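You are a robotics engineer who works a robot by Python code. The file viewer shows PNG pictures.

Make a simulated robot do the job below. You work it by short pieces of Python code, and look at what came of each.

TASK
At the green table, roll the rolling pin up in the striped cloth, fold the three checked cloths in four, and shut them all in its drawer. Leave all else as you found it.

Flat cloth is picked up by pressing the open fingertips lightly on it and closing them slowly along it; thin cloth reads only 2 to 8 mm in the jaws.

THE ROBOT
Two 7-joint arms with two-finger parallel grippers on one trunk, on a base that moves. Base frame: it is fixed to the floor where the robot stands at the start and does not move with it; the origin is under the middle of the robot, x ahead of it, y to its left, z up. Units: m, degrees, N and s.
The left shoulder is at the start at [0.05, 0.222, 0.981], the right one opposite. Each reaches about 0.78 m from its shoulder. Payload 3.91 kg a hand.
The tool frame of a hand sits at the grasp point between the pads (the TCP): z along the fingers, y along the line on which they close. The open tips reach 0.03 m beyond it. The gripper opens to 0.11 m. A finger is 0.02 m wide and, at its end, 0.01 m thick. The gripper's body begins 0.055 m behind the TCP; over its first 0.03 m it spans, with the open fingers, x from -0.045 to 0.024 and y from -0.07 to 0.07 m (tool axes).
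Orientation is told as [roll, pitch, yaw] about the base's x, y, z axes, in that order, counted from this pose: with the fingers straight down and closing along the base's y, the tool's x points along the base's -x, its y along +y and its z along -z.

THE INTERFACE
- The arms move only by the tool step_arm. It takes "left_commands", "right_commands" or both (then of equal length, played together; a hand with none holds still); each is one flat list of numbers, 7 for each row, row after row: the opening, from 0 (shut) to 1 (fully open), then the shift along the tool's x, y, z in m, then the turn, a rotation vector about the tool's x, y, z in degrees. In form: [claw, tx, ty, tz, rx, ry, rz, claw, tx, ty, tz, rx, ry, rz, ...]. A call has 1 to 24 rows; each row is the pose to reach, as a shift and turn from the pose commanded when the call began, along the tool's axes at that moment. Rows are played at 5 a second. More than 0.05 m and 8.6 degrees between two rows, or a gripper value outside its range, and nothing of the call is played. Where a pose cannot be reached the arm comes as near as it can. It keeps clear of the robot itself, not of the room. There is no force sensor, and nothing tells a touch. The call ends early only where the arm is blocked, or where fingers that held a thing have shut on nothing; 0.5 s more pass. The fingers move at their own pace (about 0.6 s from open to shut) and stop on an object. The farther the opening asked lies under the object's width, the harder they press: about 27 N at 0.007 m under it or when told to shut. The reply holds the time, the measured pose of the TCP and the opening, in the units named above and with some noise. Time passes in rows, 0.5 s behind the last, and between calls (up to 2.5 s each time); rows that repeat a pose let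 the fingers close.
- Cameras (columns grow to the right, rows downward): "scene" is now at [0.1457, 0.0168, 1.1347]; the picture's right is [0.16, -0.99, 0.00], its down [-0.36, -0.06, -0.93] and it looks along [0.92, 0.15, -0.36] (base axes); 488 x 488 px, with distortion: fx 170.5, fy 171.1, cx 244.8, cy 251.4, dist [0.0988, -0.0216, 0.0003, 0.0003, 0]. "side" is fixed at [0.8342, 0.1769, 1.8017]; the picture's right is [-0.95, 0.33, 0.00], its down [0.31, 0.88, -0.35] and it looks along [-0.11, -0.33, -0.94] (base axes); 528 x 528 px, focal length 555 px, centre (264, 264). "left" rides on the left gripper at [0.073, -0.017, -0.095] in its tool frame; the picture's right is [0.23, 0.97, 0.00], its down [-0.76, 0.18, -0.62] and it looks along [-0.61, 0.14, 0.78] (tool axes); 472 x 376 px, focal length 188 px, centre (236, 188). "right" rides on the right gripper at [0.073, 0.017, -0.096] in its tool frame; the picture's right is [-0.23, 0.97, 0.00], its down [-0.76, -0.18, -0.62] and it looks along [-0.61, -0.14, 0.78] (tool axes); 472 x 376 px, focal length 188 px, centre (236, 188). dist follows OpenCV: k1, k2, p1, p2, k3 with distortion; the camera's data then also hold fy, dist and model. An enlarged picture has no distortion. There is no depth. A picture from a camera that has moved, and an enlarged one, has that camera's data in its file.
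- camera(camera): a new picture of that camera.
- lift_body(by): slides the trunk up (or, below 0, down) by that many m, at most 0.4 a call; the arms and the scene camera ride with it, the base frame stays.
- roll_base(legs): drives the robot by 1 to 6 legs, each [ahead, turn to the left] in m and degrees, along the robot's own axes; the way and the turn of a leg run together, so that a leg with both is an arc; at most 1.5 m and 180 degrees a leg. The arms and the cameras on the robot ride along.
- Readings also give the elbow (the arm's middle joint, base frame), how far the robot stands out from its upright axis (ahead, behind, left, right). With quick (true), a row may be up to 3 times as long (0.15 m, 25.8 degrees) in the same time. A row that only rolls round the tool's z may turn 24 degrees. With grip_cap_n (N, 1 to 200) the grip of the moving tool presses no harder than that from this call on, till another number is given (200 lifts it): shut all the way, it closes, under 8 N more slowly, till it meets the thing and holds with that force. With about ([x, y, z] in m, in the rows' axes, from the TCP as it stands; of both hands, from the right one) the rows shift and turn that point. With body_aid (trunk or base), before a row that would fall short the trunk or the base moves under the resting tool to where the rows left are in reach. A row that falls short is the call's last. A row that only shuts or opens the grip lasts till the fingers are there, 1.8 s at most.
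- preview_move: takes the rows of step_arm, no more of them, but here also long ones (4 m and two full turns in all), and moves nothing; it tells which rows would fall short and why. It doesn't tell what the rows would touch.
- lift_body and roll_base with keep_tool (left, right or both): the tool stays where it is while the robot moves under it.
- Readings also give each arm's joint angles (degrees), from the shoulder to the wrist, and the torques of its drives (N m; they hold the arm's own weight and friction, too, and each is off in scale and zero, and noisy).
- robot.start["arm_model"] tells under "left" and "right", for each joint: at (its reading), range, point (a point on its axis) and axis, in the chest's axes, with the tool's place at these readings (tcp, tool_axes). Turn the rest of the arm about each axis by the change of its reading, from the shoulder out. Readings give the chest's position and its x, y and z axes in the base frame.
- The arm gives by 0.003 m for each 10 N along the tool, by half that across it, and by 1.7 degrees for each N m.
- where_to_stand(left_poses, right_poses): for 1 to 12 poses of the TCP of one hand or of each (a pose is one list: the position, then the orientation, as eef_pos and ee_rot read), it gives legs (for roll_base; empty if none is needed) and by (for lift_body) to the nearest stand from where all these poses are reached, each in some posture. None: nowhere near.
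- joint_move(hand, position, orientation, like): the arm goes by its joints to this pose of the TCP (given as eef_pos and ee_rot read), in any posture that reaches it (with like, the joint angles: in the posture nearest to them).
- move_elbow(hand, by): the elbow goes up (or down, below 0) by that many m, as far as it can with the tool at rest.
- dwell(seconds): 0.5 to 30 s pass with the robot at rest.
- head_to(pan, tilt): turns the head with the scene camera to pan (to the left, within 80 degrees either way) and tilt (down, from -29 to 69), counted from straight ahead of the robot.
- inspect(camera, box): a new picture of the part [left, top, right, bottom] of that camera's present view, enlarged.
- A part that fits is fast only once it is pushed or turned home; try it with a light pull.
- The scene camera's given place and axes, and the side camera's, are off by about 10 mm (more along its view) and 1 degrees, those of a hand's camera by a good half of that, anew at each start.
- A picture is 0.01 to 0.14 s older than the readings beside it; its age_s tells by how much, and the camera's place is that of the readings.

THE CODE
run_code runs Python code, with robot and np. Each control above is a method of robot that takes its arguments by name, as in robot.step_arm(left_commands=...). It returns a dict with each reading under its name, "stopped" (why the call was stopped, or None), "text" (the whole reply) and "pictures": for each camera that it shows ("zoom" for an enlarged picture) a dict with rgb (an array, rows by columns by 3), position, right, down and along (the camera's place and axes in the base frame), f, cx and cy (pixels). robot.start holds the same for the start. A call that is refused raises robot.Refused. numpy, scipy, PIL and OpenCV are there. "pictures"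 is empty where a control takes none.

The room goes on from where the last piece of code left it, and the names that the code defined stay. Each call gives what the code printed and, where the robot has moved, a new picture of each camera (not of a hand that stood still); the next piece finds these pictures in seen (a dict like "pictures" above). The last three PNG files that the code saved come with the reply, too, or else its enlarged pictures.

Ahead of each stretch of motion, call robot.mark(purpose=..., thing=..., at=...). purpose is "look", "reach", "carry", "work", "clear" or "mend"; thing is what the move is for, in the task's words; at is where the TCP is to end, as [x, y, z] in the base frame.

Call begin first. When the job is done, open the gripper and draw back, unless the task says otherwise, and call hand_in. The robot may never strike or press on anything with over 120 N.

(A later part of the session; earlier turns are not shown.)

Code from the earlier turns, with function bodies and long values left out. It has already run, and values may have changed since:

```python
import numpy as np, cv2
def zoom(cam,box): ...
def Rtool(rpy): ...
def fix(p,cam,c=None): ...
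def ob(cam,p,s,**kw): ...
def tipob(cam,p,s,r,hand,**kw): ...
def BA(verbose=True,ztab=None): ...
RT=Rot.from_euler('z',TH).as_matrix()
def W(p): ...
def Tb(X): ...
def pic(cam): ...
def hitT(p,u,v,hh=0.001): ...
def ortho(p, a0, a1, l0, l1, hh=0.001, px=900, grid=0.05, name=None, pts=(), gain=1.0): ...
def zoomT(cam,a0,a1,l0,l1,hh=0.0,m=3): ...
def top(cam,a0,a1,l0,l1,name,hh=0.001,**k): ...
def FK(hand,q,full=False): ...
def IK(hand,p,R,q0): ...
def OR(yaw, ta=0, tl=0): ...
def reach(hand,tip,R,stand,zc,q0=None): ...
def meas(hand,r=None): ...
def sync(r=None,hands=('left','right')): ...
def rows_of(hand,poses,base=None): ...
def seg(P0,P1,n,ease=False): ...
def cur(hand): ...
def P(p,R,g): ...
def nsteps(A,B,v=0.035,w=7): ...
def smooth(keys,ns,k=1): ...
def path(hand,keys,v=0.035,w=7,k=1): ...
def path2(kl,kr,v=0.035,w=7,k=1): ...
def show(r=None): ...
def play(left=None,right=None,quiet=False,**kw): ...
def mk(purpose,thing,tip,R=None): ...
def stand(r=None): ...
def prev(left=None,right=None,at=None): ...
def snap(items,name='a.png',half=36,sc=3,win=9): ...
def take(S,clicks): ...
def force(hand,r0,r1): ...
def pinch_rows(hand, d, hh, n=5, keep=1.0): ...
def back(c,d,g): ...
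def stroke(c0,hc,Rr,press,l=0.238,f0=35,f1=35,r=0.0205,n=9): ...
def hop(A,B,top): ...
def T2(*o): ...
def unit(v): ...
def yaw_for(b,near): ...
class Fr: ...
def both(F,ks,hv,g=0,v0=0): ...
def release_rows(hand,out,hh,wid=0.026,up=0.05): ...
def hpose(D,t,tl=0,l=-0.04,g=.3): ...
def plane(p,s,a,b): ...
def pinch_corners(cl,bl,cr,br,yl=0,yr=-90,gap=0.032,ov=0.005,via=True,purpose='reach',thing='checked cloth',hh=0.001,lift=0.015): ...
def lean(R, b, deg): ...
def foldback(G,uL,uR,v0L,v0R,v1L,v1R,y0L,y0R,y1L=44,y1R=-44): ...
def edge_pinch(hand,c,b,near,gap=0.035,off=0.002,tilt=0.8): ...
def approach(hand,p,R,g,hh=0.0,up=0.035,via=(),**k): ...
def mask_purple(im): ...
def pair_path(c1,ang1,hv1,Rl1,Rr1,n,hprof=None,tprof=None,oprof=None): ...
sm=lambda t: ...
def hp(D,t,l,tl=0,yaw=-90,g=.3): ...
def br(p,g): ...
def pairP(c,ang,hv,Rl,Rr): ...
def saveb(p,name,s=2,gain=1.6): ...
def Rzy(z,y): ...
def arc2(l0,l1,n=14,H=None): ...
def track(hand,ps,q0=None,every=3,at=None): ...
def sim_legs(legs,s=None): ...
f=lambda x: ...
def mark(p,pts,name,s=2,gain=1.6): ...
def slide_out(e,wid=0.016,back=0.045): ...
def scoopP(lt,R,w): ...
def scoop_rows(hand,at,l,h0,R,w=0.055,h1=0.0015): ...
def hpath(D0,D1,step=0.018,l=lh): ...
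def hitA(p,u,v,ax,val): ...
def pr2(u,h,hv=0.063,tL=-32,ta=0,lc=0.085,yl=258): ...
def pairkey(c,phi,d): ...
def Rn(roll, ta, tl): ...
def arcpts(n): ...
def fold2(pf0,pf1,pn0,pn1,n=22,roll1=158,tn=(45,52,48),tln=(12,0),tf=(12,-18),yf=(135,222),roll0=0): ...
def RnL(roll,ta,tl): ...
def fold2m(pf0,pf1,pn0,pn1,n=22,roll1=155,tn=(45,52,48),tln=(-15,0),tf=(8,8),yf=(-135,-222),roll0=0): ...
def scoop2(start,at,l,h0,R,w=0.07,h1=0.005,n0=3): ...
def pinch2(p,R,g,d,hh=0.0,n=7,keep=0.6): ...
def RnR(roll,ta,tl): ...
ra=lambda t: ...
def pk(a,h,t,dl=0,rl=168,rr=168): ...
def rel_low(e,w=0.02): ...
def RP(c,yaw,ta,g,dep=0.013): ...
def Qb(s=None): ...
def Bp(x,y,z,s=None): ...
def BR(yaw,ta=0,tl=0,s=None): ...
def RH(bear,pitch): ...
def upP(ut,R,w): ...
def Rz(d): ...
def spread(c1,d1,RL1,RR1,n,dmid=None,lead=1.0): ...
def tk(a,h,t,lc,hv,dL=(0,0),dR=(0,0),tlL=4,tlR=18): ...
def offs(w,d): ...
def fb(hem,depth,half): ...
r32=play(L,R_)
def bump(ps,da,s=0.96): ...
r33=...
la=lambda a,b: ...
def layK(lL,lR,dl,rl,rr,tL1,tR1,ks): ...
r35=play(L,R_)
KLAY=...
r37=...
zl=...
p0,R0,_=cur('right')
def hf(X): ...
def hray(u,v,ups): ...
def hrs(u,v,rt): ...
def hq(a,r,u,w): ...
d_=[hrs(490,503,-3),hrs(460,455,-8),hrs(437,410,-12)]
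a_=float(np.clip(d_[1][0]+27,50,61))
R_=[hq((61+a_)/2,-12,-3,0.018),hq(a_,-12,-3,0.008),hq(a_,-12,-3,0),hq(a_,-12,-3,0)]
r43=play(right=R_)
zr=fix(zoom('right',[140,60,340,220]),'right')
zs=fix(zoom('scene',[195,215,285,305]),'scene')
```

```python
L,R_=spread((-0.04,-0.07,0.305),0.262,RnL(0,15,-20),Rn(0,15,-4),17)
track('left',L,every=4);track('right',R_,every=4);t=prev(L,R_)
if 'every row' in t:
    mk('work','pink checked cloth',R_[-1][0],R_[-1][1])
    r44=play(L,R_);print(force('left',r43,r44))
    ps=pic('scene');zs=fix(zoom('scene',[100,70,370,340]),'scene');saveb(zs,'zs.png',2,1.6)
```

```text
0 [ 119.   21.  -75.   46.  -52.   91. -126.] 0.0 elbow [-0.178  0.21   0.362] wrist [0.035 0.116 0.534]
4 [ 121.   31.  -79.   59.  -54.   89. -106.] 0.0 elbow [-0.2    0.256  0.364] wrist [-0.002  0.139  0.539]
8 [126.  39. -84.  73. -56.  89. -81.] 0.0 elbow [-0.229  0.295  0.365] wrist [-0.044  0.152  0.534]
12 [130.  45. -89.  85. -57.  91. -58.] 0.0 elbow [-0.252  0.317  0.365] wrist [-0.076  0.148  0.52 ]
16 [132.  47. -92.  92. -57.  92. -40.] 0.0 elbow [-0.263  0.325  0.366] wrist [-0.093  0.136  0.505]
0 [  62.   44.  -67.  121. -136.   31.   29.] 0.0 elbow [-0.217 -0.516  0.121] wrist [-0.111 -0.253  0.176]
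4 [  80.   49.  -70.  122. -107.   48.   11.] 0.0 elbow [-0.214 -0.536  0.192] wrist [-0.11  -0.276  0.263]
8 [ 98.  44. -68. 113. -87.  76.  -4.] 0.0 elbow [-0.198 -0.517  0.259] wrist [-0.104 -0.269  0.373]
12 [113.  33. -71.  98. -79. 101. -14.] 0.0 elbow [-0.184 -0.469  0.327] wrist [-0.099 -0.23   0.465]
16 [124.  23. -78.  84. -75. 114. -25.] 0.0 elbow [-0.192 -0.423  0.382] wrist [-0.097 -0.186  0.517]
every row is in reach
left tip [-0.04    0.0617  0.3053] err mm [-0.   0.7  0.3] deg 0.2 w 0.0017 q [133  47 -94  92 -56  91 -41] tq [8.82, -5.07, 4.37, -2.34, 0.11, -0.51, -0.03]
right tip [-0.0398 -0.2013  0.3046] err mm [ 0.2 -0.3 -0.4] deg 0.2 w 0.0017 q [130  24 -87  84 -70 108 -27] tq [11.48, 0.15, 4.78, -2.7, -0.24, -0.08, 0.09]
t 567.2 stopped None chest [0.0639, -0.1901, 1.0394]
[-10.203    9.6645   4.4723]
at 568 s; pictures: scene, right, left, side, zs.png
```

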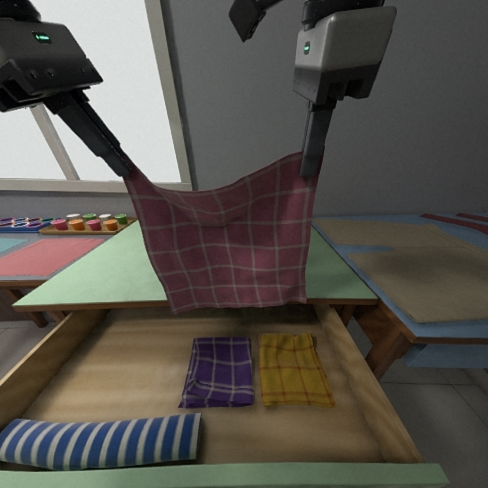

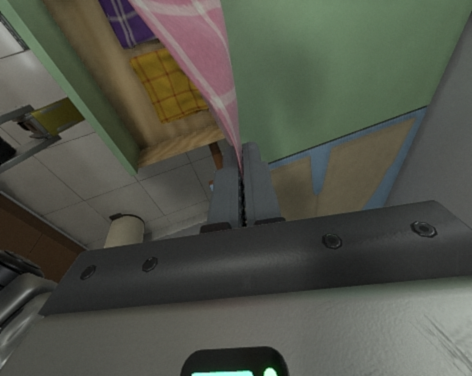

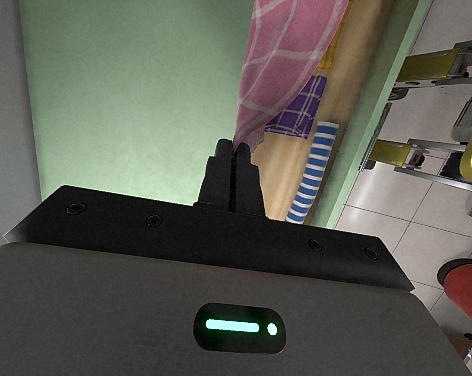

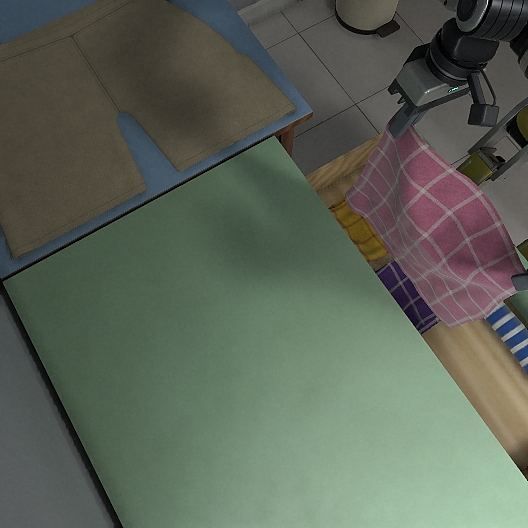

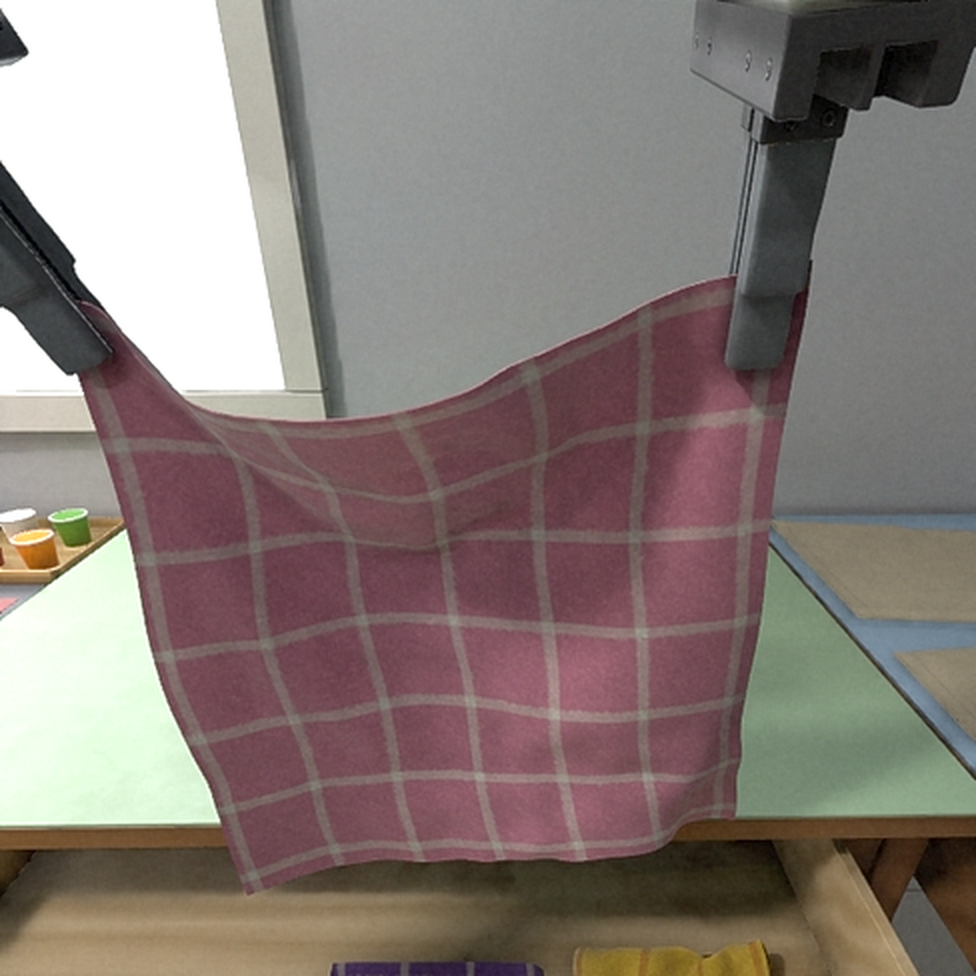

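```python
za=fix(zoom('scene',[100,140,170,210]),'scene');saveb(za,'za.png',2,2.4)
zb=fix(zoom('scene',[270,135,340,205]),'scene');saveb(zb,'zb.png',2,2.4)
def inplane(p,u,v,hd):
    q,R,_=cur(hd);A=Tb(p['position']);B=W([0,0,0]);
    d=np.array(p['along'])+np.array(p['right'])*(u/2-p['cx'])/p['f']+np.array(p['down'])*(v/2-p['cy'])/p['f'];d=RT.T@d
    t=((q-A)@R[:,1])/(d@R[:,1]);X=A+t*d;e=R.T@(X-q);return np.round([e[2]*1000,e[0]*1000],1)
for n,(u,v) in dict(corner=(811,262),hem=(735,276),x2=(752,420),side2=(785,408),x1b=(645,318),x2b=(643,432)).items(): print('R',n,inplane(zs,u,v,'right'))
for n,(u,v) in dict(top=(82,300),x2=(118,446),side2=(104,448),sidetip=(80,376)).items(): print('L',n,inplane(zs,u,v,'left'))
```

```text
R corner [-32.7 -17.8]
R hem [-30.    9.4]
R x2 [28.6 -7.7]
R side2 [ 24.1 -20.9]
R x1b [-17.5  41.8]
R x2b [30.7 39.4]
L top [-18.7  12.1]
L x2 [ 33.5 -21.3]
L side2 [ 32.2 -27.9]
L sidetip [  3.4 -11.9]
at 569 s; pictures: za.png, zb.png
```

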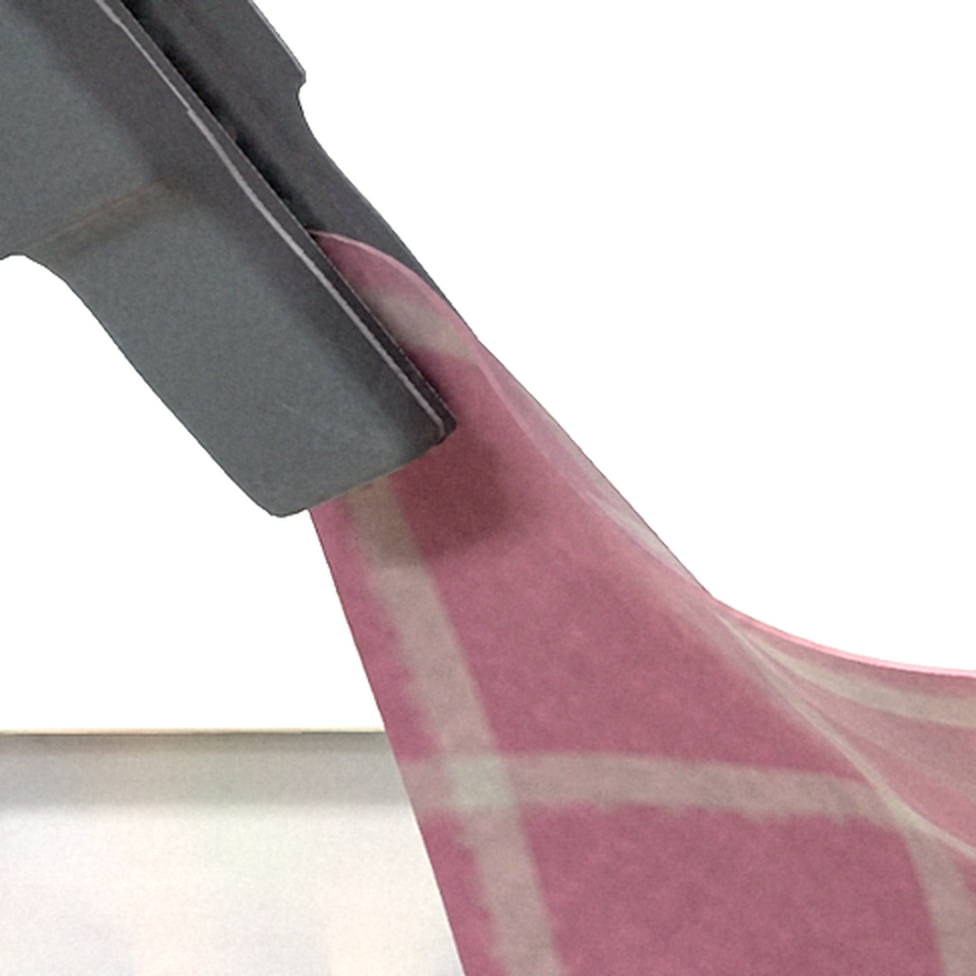

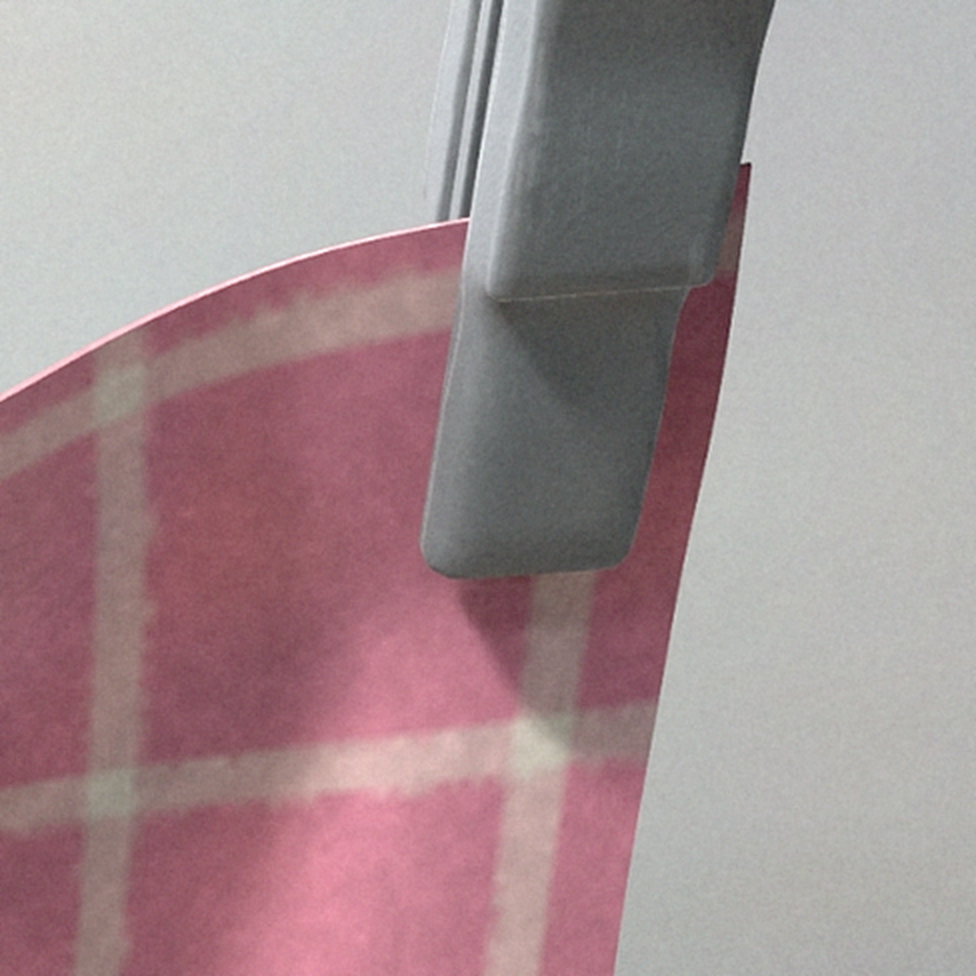

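```python
lc=-0.105
cL,cR=lc+0.1585,lc-0.1585
L,R_=fold2m((0.110,cR+0.015),(0.107,cL-0.024),(-0.007,cR+0.021),(-0.003,cL-0.016),n=23,roll1=155,tn=(45,52,48),tln=(-14,0),tf=(12,13),yf=(-135,-222))
qL0=[88,40,-100,100,-150,70,-10];qR0=[110,50,-80,100,-90,90,-100]
print('fold');qa=track('left',L,q0=qL0,every=6);qb=track('right',R_,q0=qR0,every=6)
lL,lR=cL-0.018,cL-0.129
kl,kr=layK(lL,lR,0.155,170,160,5,24,KLAY)
print('lay');track('left',kl,q0=qa,every=3);track('right',kr,q0=qb,every=2)
print(r37['left_joint angles'],r37['right_joint angles'],Tb(r37['left_elbow']),Tb(r37['right_elbow']))
print(r32['left_joint angles'],r32['right_joint angles'],r33['left_joint angles'],r33['right_joint angles'],r35['left_joint angles'],r35['right_joint angles'])
```

```text
fold
0 [  79.   -0.  -92.  100. -147.   84.   13.] 0.0 elbow [-0.132  0.101  0.166] wrist [-0.16  -0.186  0.164]
6 [  75.    7.  -77.  111. -151.   99.   43.] 0.0 elbow [-0.135  0.136  0.149] wrist [-0.17  -0.141  0.22 ]
12 [  66.   18.  -61.  125. -155.  108.   69.] 0.0 elbow [-0.158  0.198  0.111] wrist [-0.176 -0.055  0.25 ]
18 [  46.   30.  -52.  131. -163.  102.   99.] 0.0 elbow [-0.224  0.256  0.047] wrist [-0.17   0.011  0.19 ]
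22 [  43.   38.  -53.  131. -163.   96.  127.] 0.0 elbow [-0.25   0.29   0.049] wrist [-0.167  0.038  0.161]
0 [ 91.  19. -89.  56. -90.  91.  -4.] 0.0 elbow [-0.135 -0.402  0.226] wrist [ 0.108 -0.245  0.233]
6 [ 96.  14. -86.  55. -87.  93.  23.] 0.0 elbow [-0.131 -0.375  0.256] wrist [ 0.095 -0.2    0.297]
12 [100.  -0. -84.  44. -87.  91.  50.] 0.0 elbow [-0.13  -0.301  0.274] wrist [ 0.082 -0.113  0.329]
18 [ 93. -10. -87.  38. -90.  79.  76.] 0.0 elbow [-0.134 -0.25   0.239] wrist [ 0.07  -0.047  0.259]
22 [ 90. -15. -88.  34. -93.  73.  91.] 0.0 elbow [-0.141 -0.225  0.22 ] wrist [ 0.062 -0.019  0.223]
lay
0 [  42.   37.  -38.  131. -141.   98.  134.] 0.0 elbow [-0.25   0.291  0.05 ] wrist [-0.147  0.074  0.211]
3 [ 64.  56. -38. 133. -97. 114. 145.] 0.0 elbow [-0.26   0.361  0.159] wrist [-0.169  0.132  0.31 ]
6 [  54.   64.  -44.  125. -113.  103.  130.] 0.0 elbow [-0.3    0.381  0.147] wrist [-0.124  0.171  0.24 ]
9 [  46.   63.  -48.  123. -126.   90.  130.] 0.0 elbow [-0.31   0.38   0.129] wrist [-0.117  0.171  0.177]
12 [  31.   72.  -55.  132. -137.   78.  140.] 0.0 elbow [-0.361  0.398  0.134] wrist [-0.186  0.171  0.096]
13 [  26.   74.  -57.  135. -141.   75.  143.] 0.0 elbow [-0.372  0.402  0.138] wrist [-0.209  0.171  0.078]
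0 [  80.   19.  -82.  115. -135.   90.  160.] 0.0 elbow [-0.138 -0.4    0.173] wrist [-0.147 -0.114  0.211]
2 [  86.    9.  -69.  109. -112.   98.  161.] 0.0 elbow [-0.126 -0.352  0.206] wrist [-0.153 -0.083  0.306]
4 [  79.   -2.  -72.  103. -114.   91.  166.] 0.0 elbow [-0.13  -0.295  0.173] wrist [-0.164 -0.026  0.27 ]
6 [  76.   -3.  -76.   92. -120.   80.  157.] 0.0 elbow [-0.134 -0.29   0.155] wrist [-0.119 -0.01   0.222]
8 [  74.   -2.  -80.   87. -126.   74.  153.] 0.0 elbow [-0.136 -0.293  0.143] wrist [-0.099 -0.01   0.184]
10 [  68.   -1.  -85.   91. -133.   71.  158.] 0.0 elbow [-0.146 -0.297  0.114] wrist [-0.128 -0.01   0.133]
12 [  61.   -1.  -91.   96. -141.   71.  166.] 0.0 elbow [-0.163 -0.298  0.077] wrist [-0.18  -0.01   0.079]
13 [  58.   -1.  -94.   98. -145.   71.  169.] 0.0 elbow [-0.171 -0.297  0.063] wrist [-0.204 -0.01   0.061]
[56.1, 16.9, -90.7, 116.1, -144.7, 79.8, 166.1] [51.0, 56.3, -84.2, 135.5, -142.8, 81.3, 160.9] [-0.1841  0.189   0.059 ] [-0.2786 -0.5599  0.108 ]
[96.8, 19.9, -104.9, 54.4, -76.9, 83.6, -12.0] [93.1, -5.5, -104.6, 94.9, -137.3, 72.9, 18.6] [96.6, -11.7, -106.3, 40.4, -73.3, 66.1, 92.3] [55.9, 39.9, -68.1, 130.4, -158.6, 94.8, 139.1] [76.8, 22.9, -87.6, 118.0, -144.4, 85.0, 164.2] [50.6, 43.7, -58.0, 129.6, -146.9, 85.0, 144.5]
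at 569 s; pictures: none, as the robot has not moved
```

```python
hv=0.142
ks=[(-0.055,0.29,15,-0.09,0.139,0.0),(-0.05,0.265,15,lc,hv,0.0),(-0.025,0.25,15,lc,hv,0.1),(0.01,0.238,16,lc,hv,0.2),(0.07,0.20,19,lc,hv,0.45),(0.143,0.141,25,lc,hv,0.75),(0.171,0.12,29,lc,hv,0.9),(0.196,0.104,33,lc,hv,1)]
K=[tk(a,h,t,l_+0.004,v_,offs(w,0.0055),offs(w,-0.0055),-20,-2) for a,h,t,l_,v_,w in ks]
L,R_=path2([k[0] for k in K],[k[1] for k in K],v=0.026)
print(len(L));track('left',L,every=6);track('right',R_,every=6);t=prev(L,R_)
if 'every row' in t:
    mk('work','pink checked cloth',R_[-1][0],R_[-1][1])
    r45=play(L,R_)
    zs=zoomT('scene',-0.05,0.22,-0.30,0.09);saveb(zs,'zs.png',2,1.3)
    zd=top('side',-0.08,0.26,-0.31,0.11,'td.png',grid=0.02,gain=1.2)
```

```text
19
0 [133.  48. -94.  94. -56.  90. -39.] 0.0 elbow [-0.268  0.327  0.368] wrist [-0.101  0.132  0.5  ]
6 [127.  45. -97.  94. -61.  82. -41.] 0.0 elbow [-0.245  0.318  0.354] wrist [-0.062  0.116  0.448]
12 [ 114.   37. -101.   78.  -70.   69.  -54.] 0.0 elbow [-0.197  0.286  0.32 ] wrist [0.032 0.116 0.366]
18 [ 103.   31. -102.   65.  -77.   52.  -64.] 0.0 elbow [-0.164  0.255  0.275] wrist [0.089 0.116 0.277]
0 [130.  28. -87.  89. -69. 107. -25.] 0.0 elbow [-0.213 -0.445  0.396] wrist [-0.104 -0.202  0.507]
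6 [123.  34. -90.  93. -76. 100. -30.] 0.0 elbow [-0.206 -0.473  0.362] wrist [-0.067 -0.235  0.451]
12 [113.  28. -96.  79. -90.  86. -39.] 0.0 elbow [-0.171 -0.446  0.324] wrist [ 0.021 -0.235  0.371]
18 [ 104.   23. -101.   69. -102.   68.  -40.] 0.0 elbow [-0.148 -0.423  0.285] wrist [ 0.071 -0.235  0.288]
every row is in reach
left tip [0.2016 0.0417 0.1037] err mm [ 0.1  0.7 -0.3] deg 0.1 w 0.0017 q [ 102   31 -102   65  -77   52  -63] tq [15.14, -0.3, 5.34, -1.08, 0.04, -0.79, -0.02]
right tip [ 0.191  -0.2429  0.1038] err mm [ 0.5  0.1 -0.2] deg 0.1 w 0.0017 q [ 106   23 -106   69  -99   66  -39] tq [17.17, 0.02, 5.56, -1.7, -0.28, -0.24, 0.04]
t 573.3 stopped None chest [0.0638, -0.1901, 1.0399]
at 574 s; pictures: scene, right, left, side, zs.png, td.png
```

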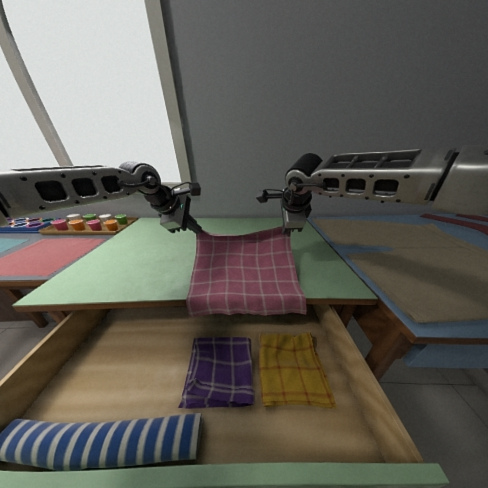

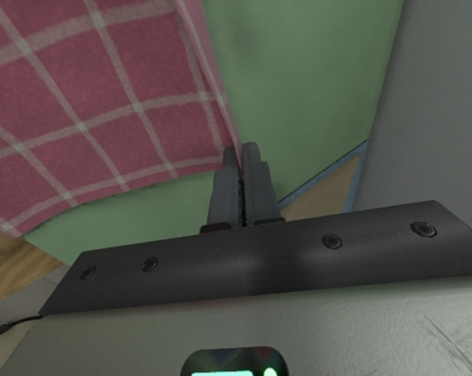

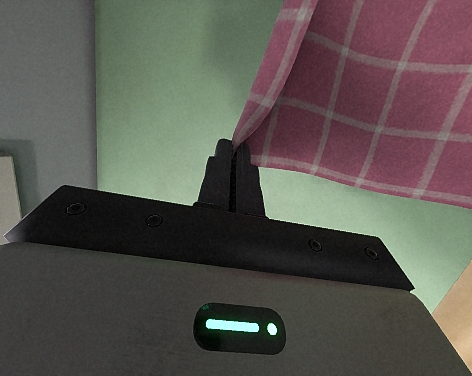

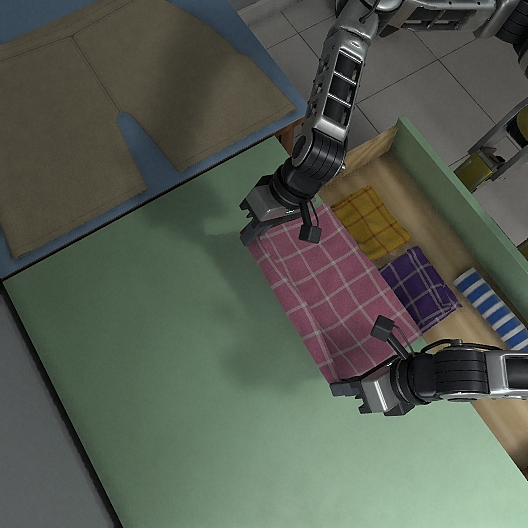

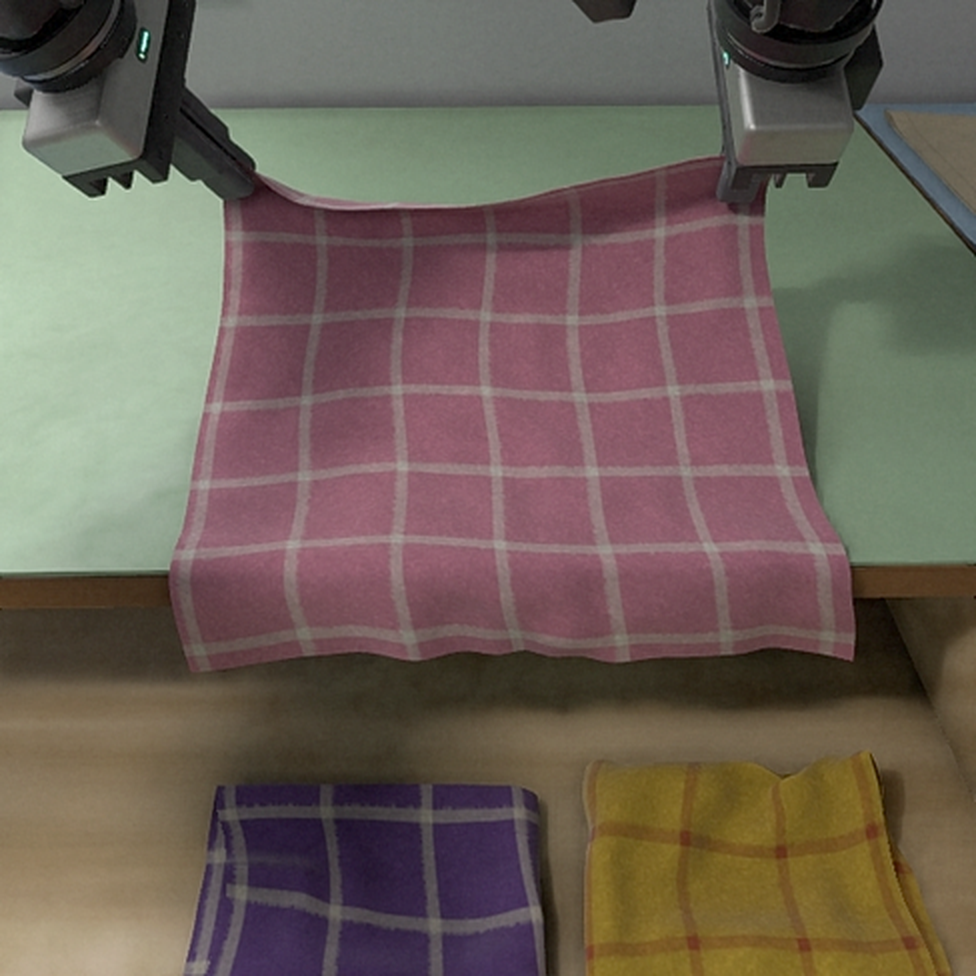

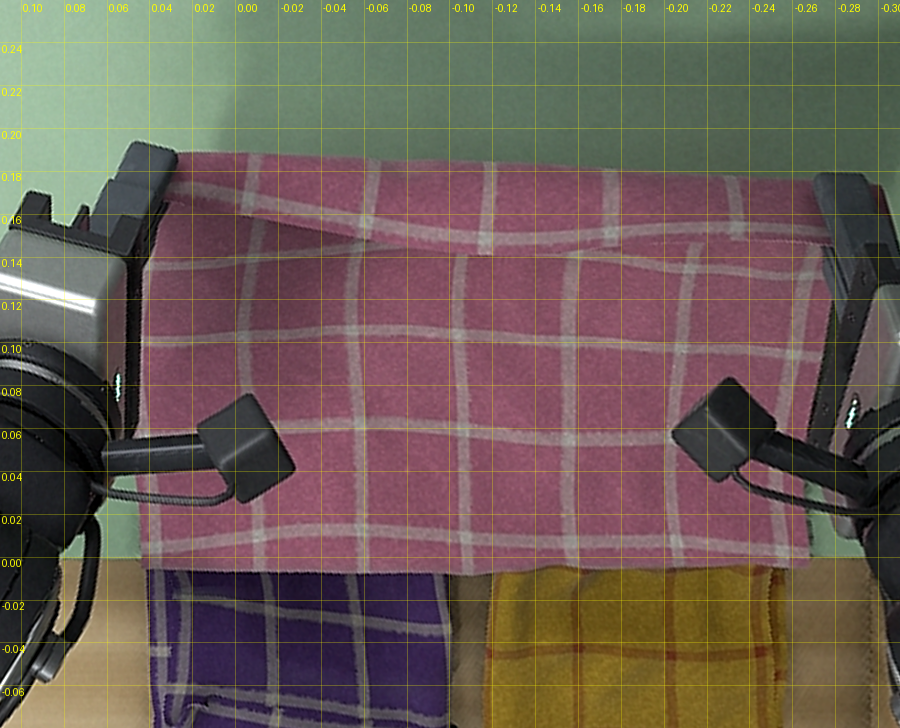

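```python
eL,eR=cur('left'),cur('right')
L=seg(eL,P(eL[0]+[0.02,0.001,-0.004],eL[1],0),3,True);R_=seg(eR,P(eR[0]+[0.02,-0.001,-0.004],eR[1],0),3,True)
r46=play(L,R_)
zs=zoomT('scene',-0.05,0.22,-0.30,0.09);saveb(zs,'zs.png',2,1.3)
zd=top('side',-0.08,0.26,-0.31,0.11,'td.png',grid=0.02,gain=1.2)
```

```text
left tip [0.2207 0.0424 0.0995] err mm [-0.8  0.4 -0.5] deg 0.1 w 0.0017 q [ 100   27 -100   56  -75   53  -69] tq [15.65, 0.12, 4.63, -0.99, -0.05, -1.0, -0.01]
right tip [ 0.2108 -0.244   0.0999] err mm [ 0.3 -0.  -0.1] deg 0.1 w 0.0017 q [ 104   20 -105   61  -98   65  -44] tq [17.14, 0.22, 4.81, -1.67, -0.38, -0.42, 0.12]
t 575.1 stopped None chest [0.0638, -0.1902, 1.0399]
at 576 s; pictures: scene, right, left, side, zs.png, td.png
```

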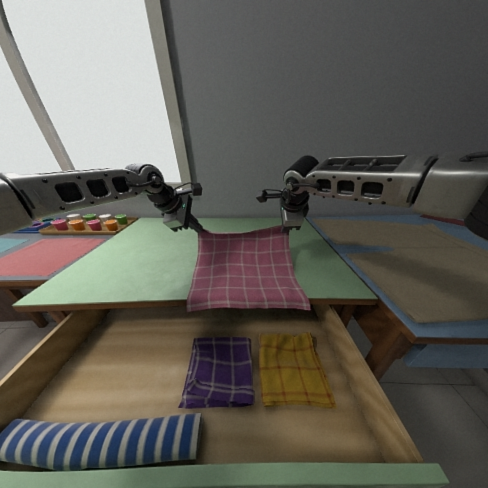

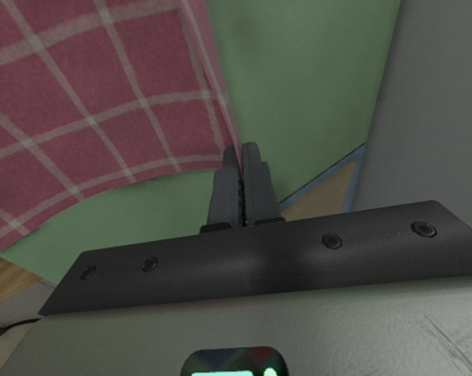

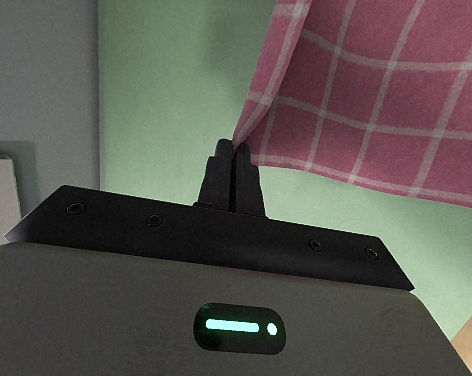

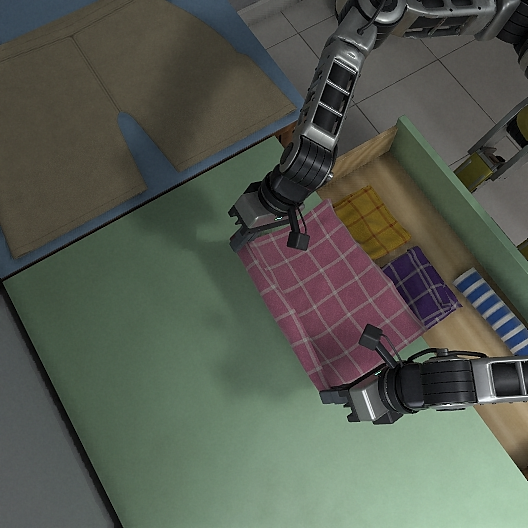

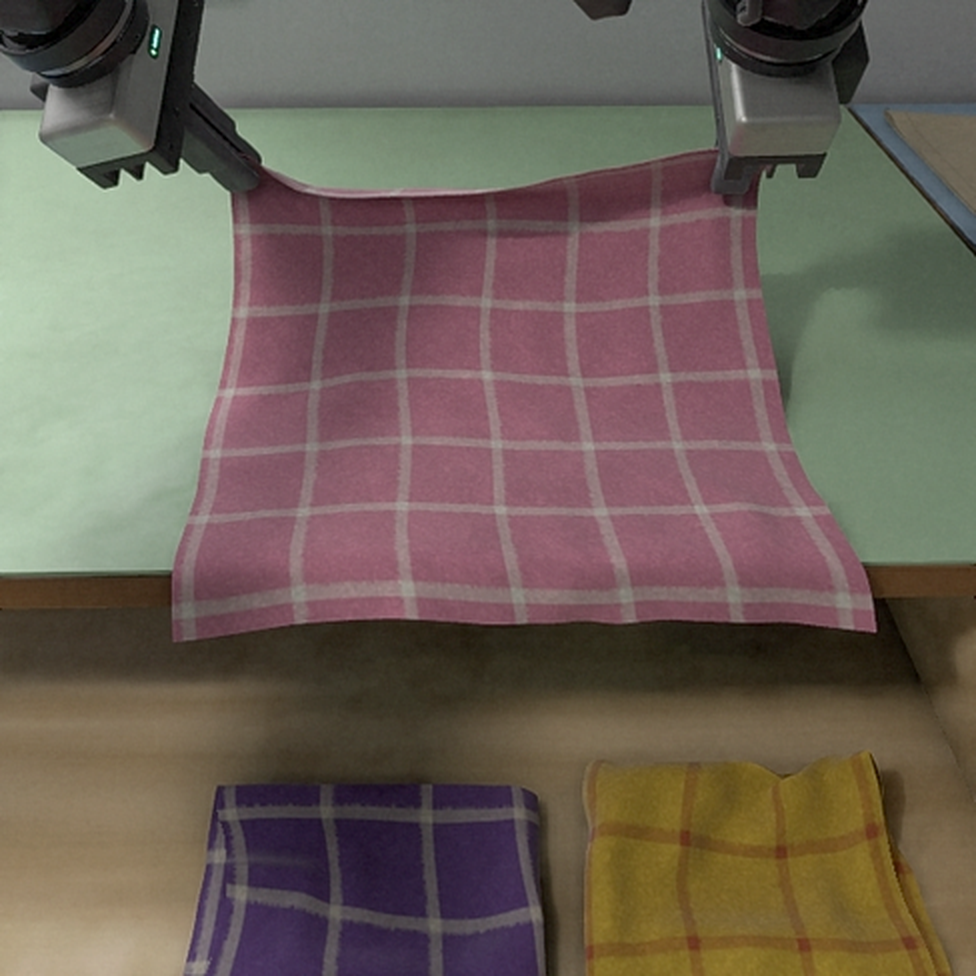

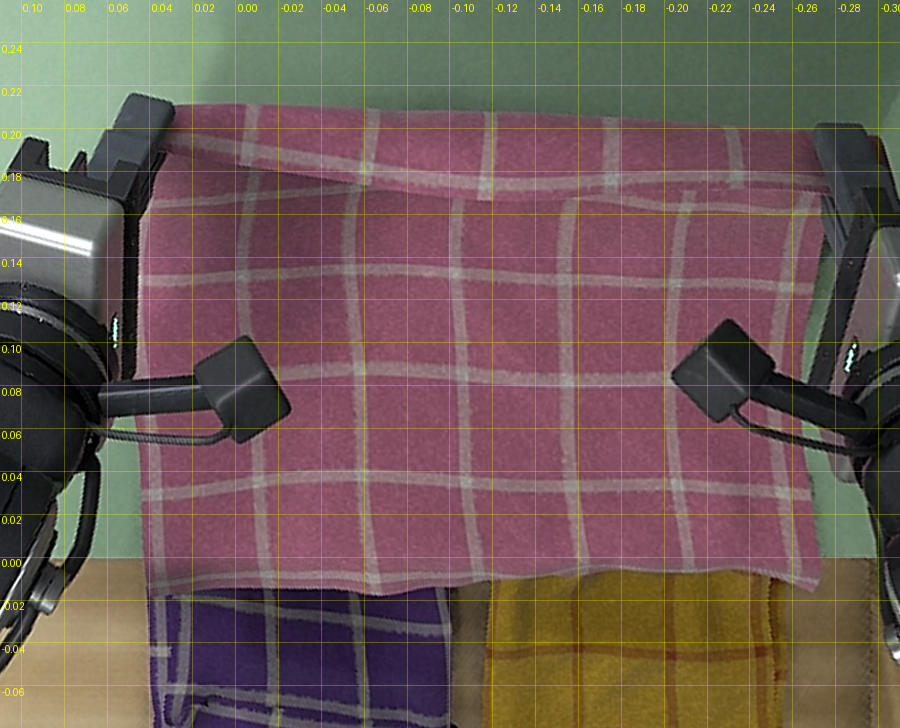

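```python
print([np.round(hitT(zs,u/2,v/2,0.002),4) for u,v in((197,520),(303,510),(402,508),(702,509),(803,511),(188,520),(827,510))])
kL=fb(-0.0275,0.021,0.159);kR=fb(-0.0275,0.032,0.159);print(np.round(kL,3),np.round(kR,3))
l0,r0_=cur('left')[0][1],cur('right')[0][1];l1,r1_=0.0345,-0.2505
kl=[P((0.2215,l0,0.106),RnL(0,33,-20),0)]+[P((a,l0+(l1-l0)*min(1,(i+1)/6),h),RnL(0,t,-20),0) for i,(a,h,t) in enumerate(kL)]
kr=[P((0.2105,r0_,0.106),Rn(0,33,-2),0)]+[P((a,r0_+(r1_-r0_)*min(1,(i+1)/6),h),Rn(0,t,-2),0) for i,(a,h,t) in enumerate(kR)]
L,R_=path2(kl,kr,v=0.026);print(len(L));track('left',L,every=6);track('right',R_,every=6);t=prev(L,R_)
if 'every row' in t:
    mk('work','pink checked cloth',R_[-1][0],R_[-1][1])
    r47=play(L,R_)
    zs=zoomT('scene',-0.05,0.18,-0.29,0.07);saveb(zs,'zs.png',2,1.3)
    zd=top('side',-0.08,0.2,-0.31,0.09,'td.png',grid=0.02,gain=1.2)
    zl=fix(zoom('left',[110,20,370,228]),'left');saveb(zl,'zl.png',2,1.4)
```

```text
[array([0.0305, 0.0389, 0.002 ]), array([ 0.0368, -0.0114,  0.002 ]), array([ 0.0375, -0.0599,  0.002 ]), array([ 0.0349, -0.2071,  0.002 ]), array([ 0.0329, -0.2562,  0.002 ]), array([0.0306, 0.0432, 0.002 ]), array([ 0.0334, -0.2681,  0.002 ])]
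[[ 0.185  0.122 34.   ]
 [ 0.149  0.124 35.   ]
 [ 0.116  0.109 37.   ]
 [ 0.087  0.083 39.   ]
 [ 0.059  0.058 41.   ]
 [ 0.035  0.038 42.   ]
 [ 0.015  0.023 43.   ]
 [-0.003  0.014 44.   ]] [[ 0.18   0.112 34.   ]
 [ 0.148  0.114 35.   ]
 [ 0.118  0.1   37.   ]
 [ 0.09   0.076 39.   ]
 [ 0.064  0.053 41.   ]
 [ 0.043  0.035 42.   ]
 [ 0.024  0.021 43.   ]
 [ 0.008  0.014 44.   ]]
15
0 [ 101.   27. -100.   58.  -76.   53.  -68.] 0.0 elbow [-0.156  0.241  0.271] wrist [0.104 0.117 0.28 ]
6 [ 109.   45. -107.   96.  -93.   47.  -41.] 0.0 elbow [-0.211  0.317  0.29 ] wrist [-0.008  0.113  0.272]
12 [ 101.   56. -110.  122. -127.   44.  -14.] 0.0 elbow [-0.244  0.356  0.252] wrist [-0.105  0.11   0.19 ]
14 [  96.   59. -110.  130. -141.   47.   -5.] 0.0 elbow [-0.257  0.367  0.232] wrist [-0.147  0.11   0.162]
0 [ 105.   20. -105.   62.  -98.   65.  -43.] 0.0 elbow [-0.145 -0.408  0.292] wrist [ 0.087 -0.236  0.29 ]
6 [ 111.   34. -108.   96. -109.   67.  -21.] 0.0 elbow [-0.179 -0.474  0.307] wrist [-0.015 -0.24   0.274]
12 [ 106.   41. -114.  120. -130.   70.    1.] 0.0 elbow [-0.193 -0.506  0.28 ] wrist [-0.106 -0.243  0.197]
14 [ 103.   42. -116.  128. -139.   74.    9.] 0.0 elbow [-0.194 -0.511  0.267] wrist [-0.145 -0.243  0.172]
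every row is in reach
left tip [-0.0039  0.0346  0.0136] err mm [-0.6  0.1  0.1] deg 0.3 w 0.0017 q [  99   59 -113  130 -141   46   -4] tq [9.42, -1.95, 5.18, 0.05, -0.38, -0.52, -0.12]
right tip [ 0.0083 -0.2506  0.0138] err mm [ 0.8 -0.1  0.3] deg 0.3 w 0.0017 q [ 105   42 -117  128 -138   73   10] tq [11.58, -1.36, 5.28, -0.74, -0.48, 0.06, 0.04]
t 579.0 stopped None chest [0.0639, -0.1901, 1.0391]
at 579 s; pictures: scene, right, left, side, zs.png, td.png, zl.png
```

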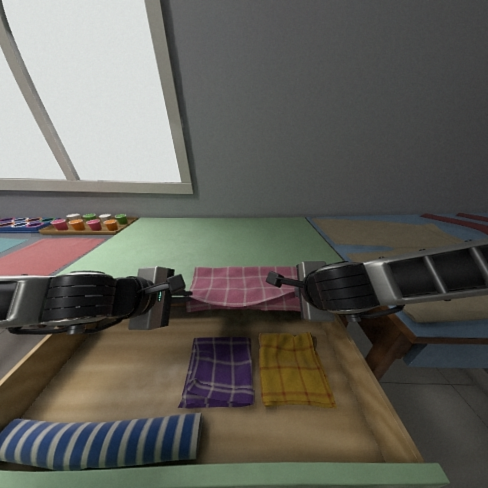

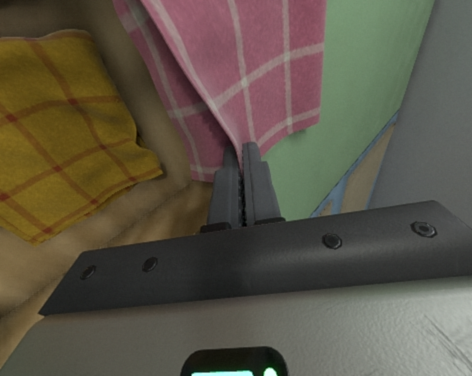

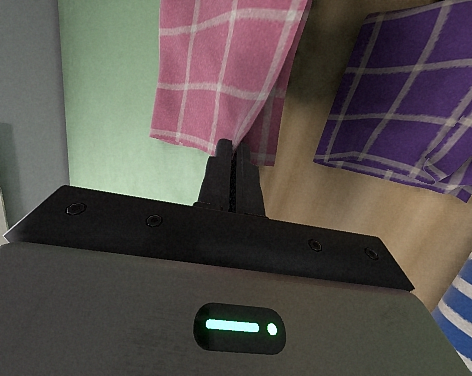

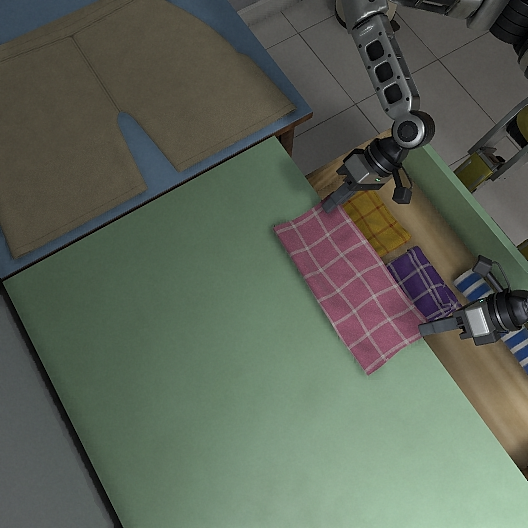

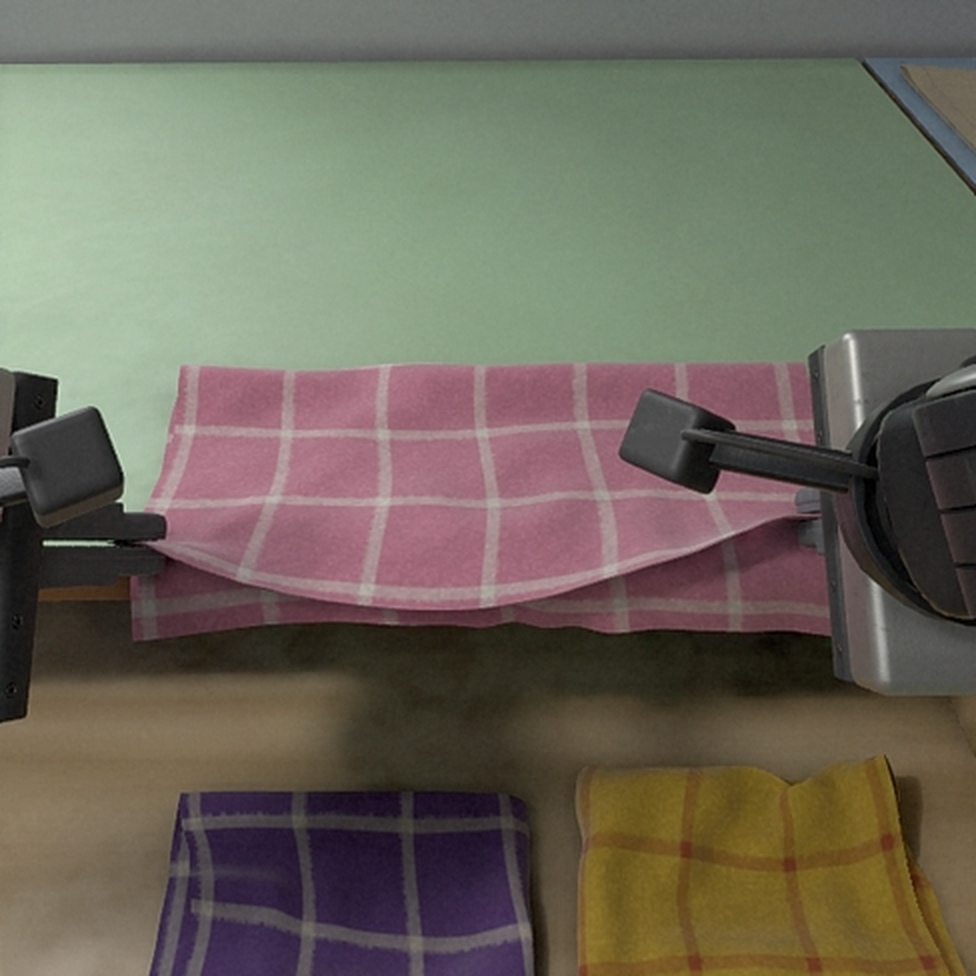

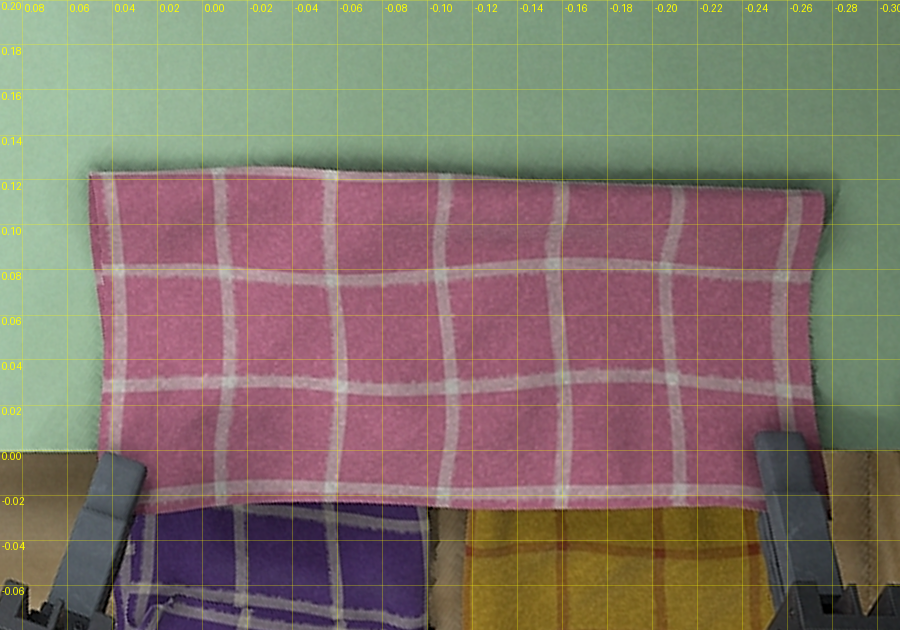

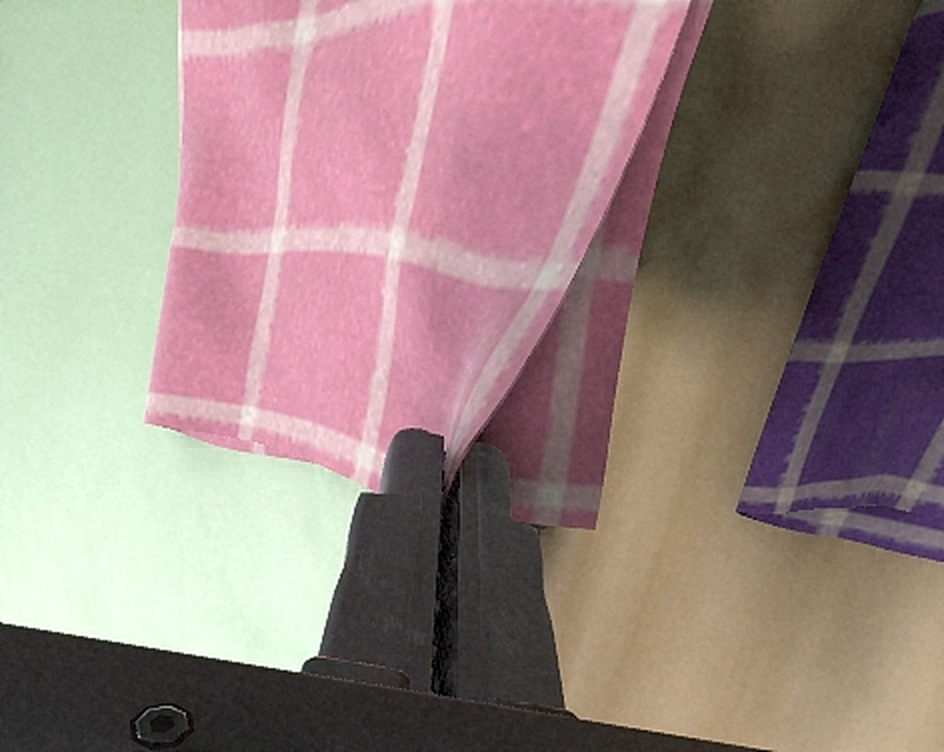

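```python
soL=slide_out(cur('left'),wid=0.018,back=0.042)[1:];soR=slide_out(cur('right'),wid=0.02,back=0.048)[1:]
pp,Rp,gp,b=edge_pinch('right',(0.1145,-0.2765),(-1,1),-135,gap=0.034)
R0=RnL(0,45,-14)
e=scoopP((-0.042,-0.254,-0.044),R0,0.08)
kl=[soL[-1],P((-0.05,-0.05,0.032),RnL(0,44,-17),0.45),scoopP((-0.07,-0.205,-0.022),R0,0.08),e]
kr=[soR[-1],P((0.04,-0.26,0.08),OR(-105,26),gp),P(pp+[-0.005,0,0.055],OR(-130,5),gp),P(pp+[0,0,0.03],Rp,gp)]
ns=[max(nsteps(a,b_,0.035,7),nsteps(c,d,0.035,7)) for a,b_,c,d in zip(kl[:-1],kl[1:],kr[:-1],kr[1:])];print(ns)
L=soL+smooth(kl,ns);R_=soR+smooth(kr,ns)
print(len(L));track('left',L,every=4);track('right',R_+[P(pp,Rp,gp)],every=4);t=prev(L,R_)
if 'every row' in t:
    mk('clear','pink checked cloth',soR[-1][0],soR[-1][1])
    play(L[:5],R_[:5],quiet=True)
    mk('reach','pink checked cloth',pp,Rp)
    r48=play(L[5:],R_[5:])
    pr=pic('right');mark(pr,[pp+b*0.017,pp-b*0.017,(0.1145,-0.2765,0.003)],'r.png',2,1.3)
    zl=fix(zoom('left',[130,70,330,230]),'left');saveb(zl,'zl.png',2,1.5)
    zd=top('side',-0.08,0.2,-0.31,0.09,'td.png',grid=0.02,gain=1.2)
```

```text
[4, 5, 2]
16
0 [  99.   58. -113.  129. -140.   46.   -4.] 0.0 elbow [-0.255  0.365  0.241] wrist [-0.143  0.11   0.166]
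4 [ 105.   65. -113.  136. -133.   48.   -9.] 0.0 elbow [-0.285  0.382  0.251] wrist [-0.168  0.124  0.196]
8 [  98.   39. -108.  136. -143.   68.   15.] 0.0 elbow [-0.183  0.293  0.251] wrist [-0.194  0.013  0.183]
12 [  93.   10. -105.  118. -142.   79.   23.] 0.0 elbow [-0.128  0.154  0.233] wrist [-0.193 -0.119  0.163]
15 [  89.   -5. -105.   96. -141.   74.   19.] 0.0 elbow [-0.129  0.076  0.209] wrist [-0.165 -0.201  0.135]
0 [ 105.   42. -117.  127. -137.   73.    9.] 0.0 elbow [-0.194 -0.509  0.274] wrist [-0.142 -0.243  0.175]
4 [ 111.   44. -114.  134. -131.   78.   10.] 0.0 elbow [-0.206 -0.516  0.294] wrist [-0.172 -0.241  0.212]
8 [ 111.   42. -106.  108. -100.   73.   -6.] 0.0 elbow [-0.202 -0.509  0.3  ] wrist [-0.057 -0.26   0.275]
12 [ 105.   30. -103.   77.  -83.   82.   -8.] 0.0 elbow [-0.162 -0.455  0.285] wrist [ 0.052 -0.262  0.277]
16 [  96.   22. -104.   58.  -78.   84.  -10.] 0.0 elbow [-0.14  -0.416  0.248] wrist [ 0.106 -0.268  0.22 ]
every row is in reach
left tip [-0.0137 -0.254  -0.0153] err mm [ 0.  -0.   0.4] deg 0.2 w 0.0799 q [  90   -5 -106   96 -140   74   20] tq [10.93, 0.38, 5.57, 0.02, -0.7, -0.06, -0.03]
right tip [ 0.1043 -0.2663  0.0298] err mm [ 0.4 -0.4 -0.2] deg 0.2 w 0.034 q [ 100   22 -105   58  -76   86  -11] tq [17.25, -0.21, 4.68, -1.84, 0.13, 0.13, 0.04]
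t 583.6 stopped None chest [0.0638, -0.1901, 1.0382]
at 584 s; pictures: scene, right, left, side, r.png, zl.png, td.png
```

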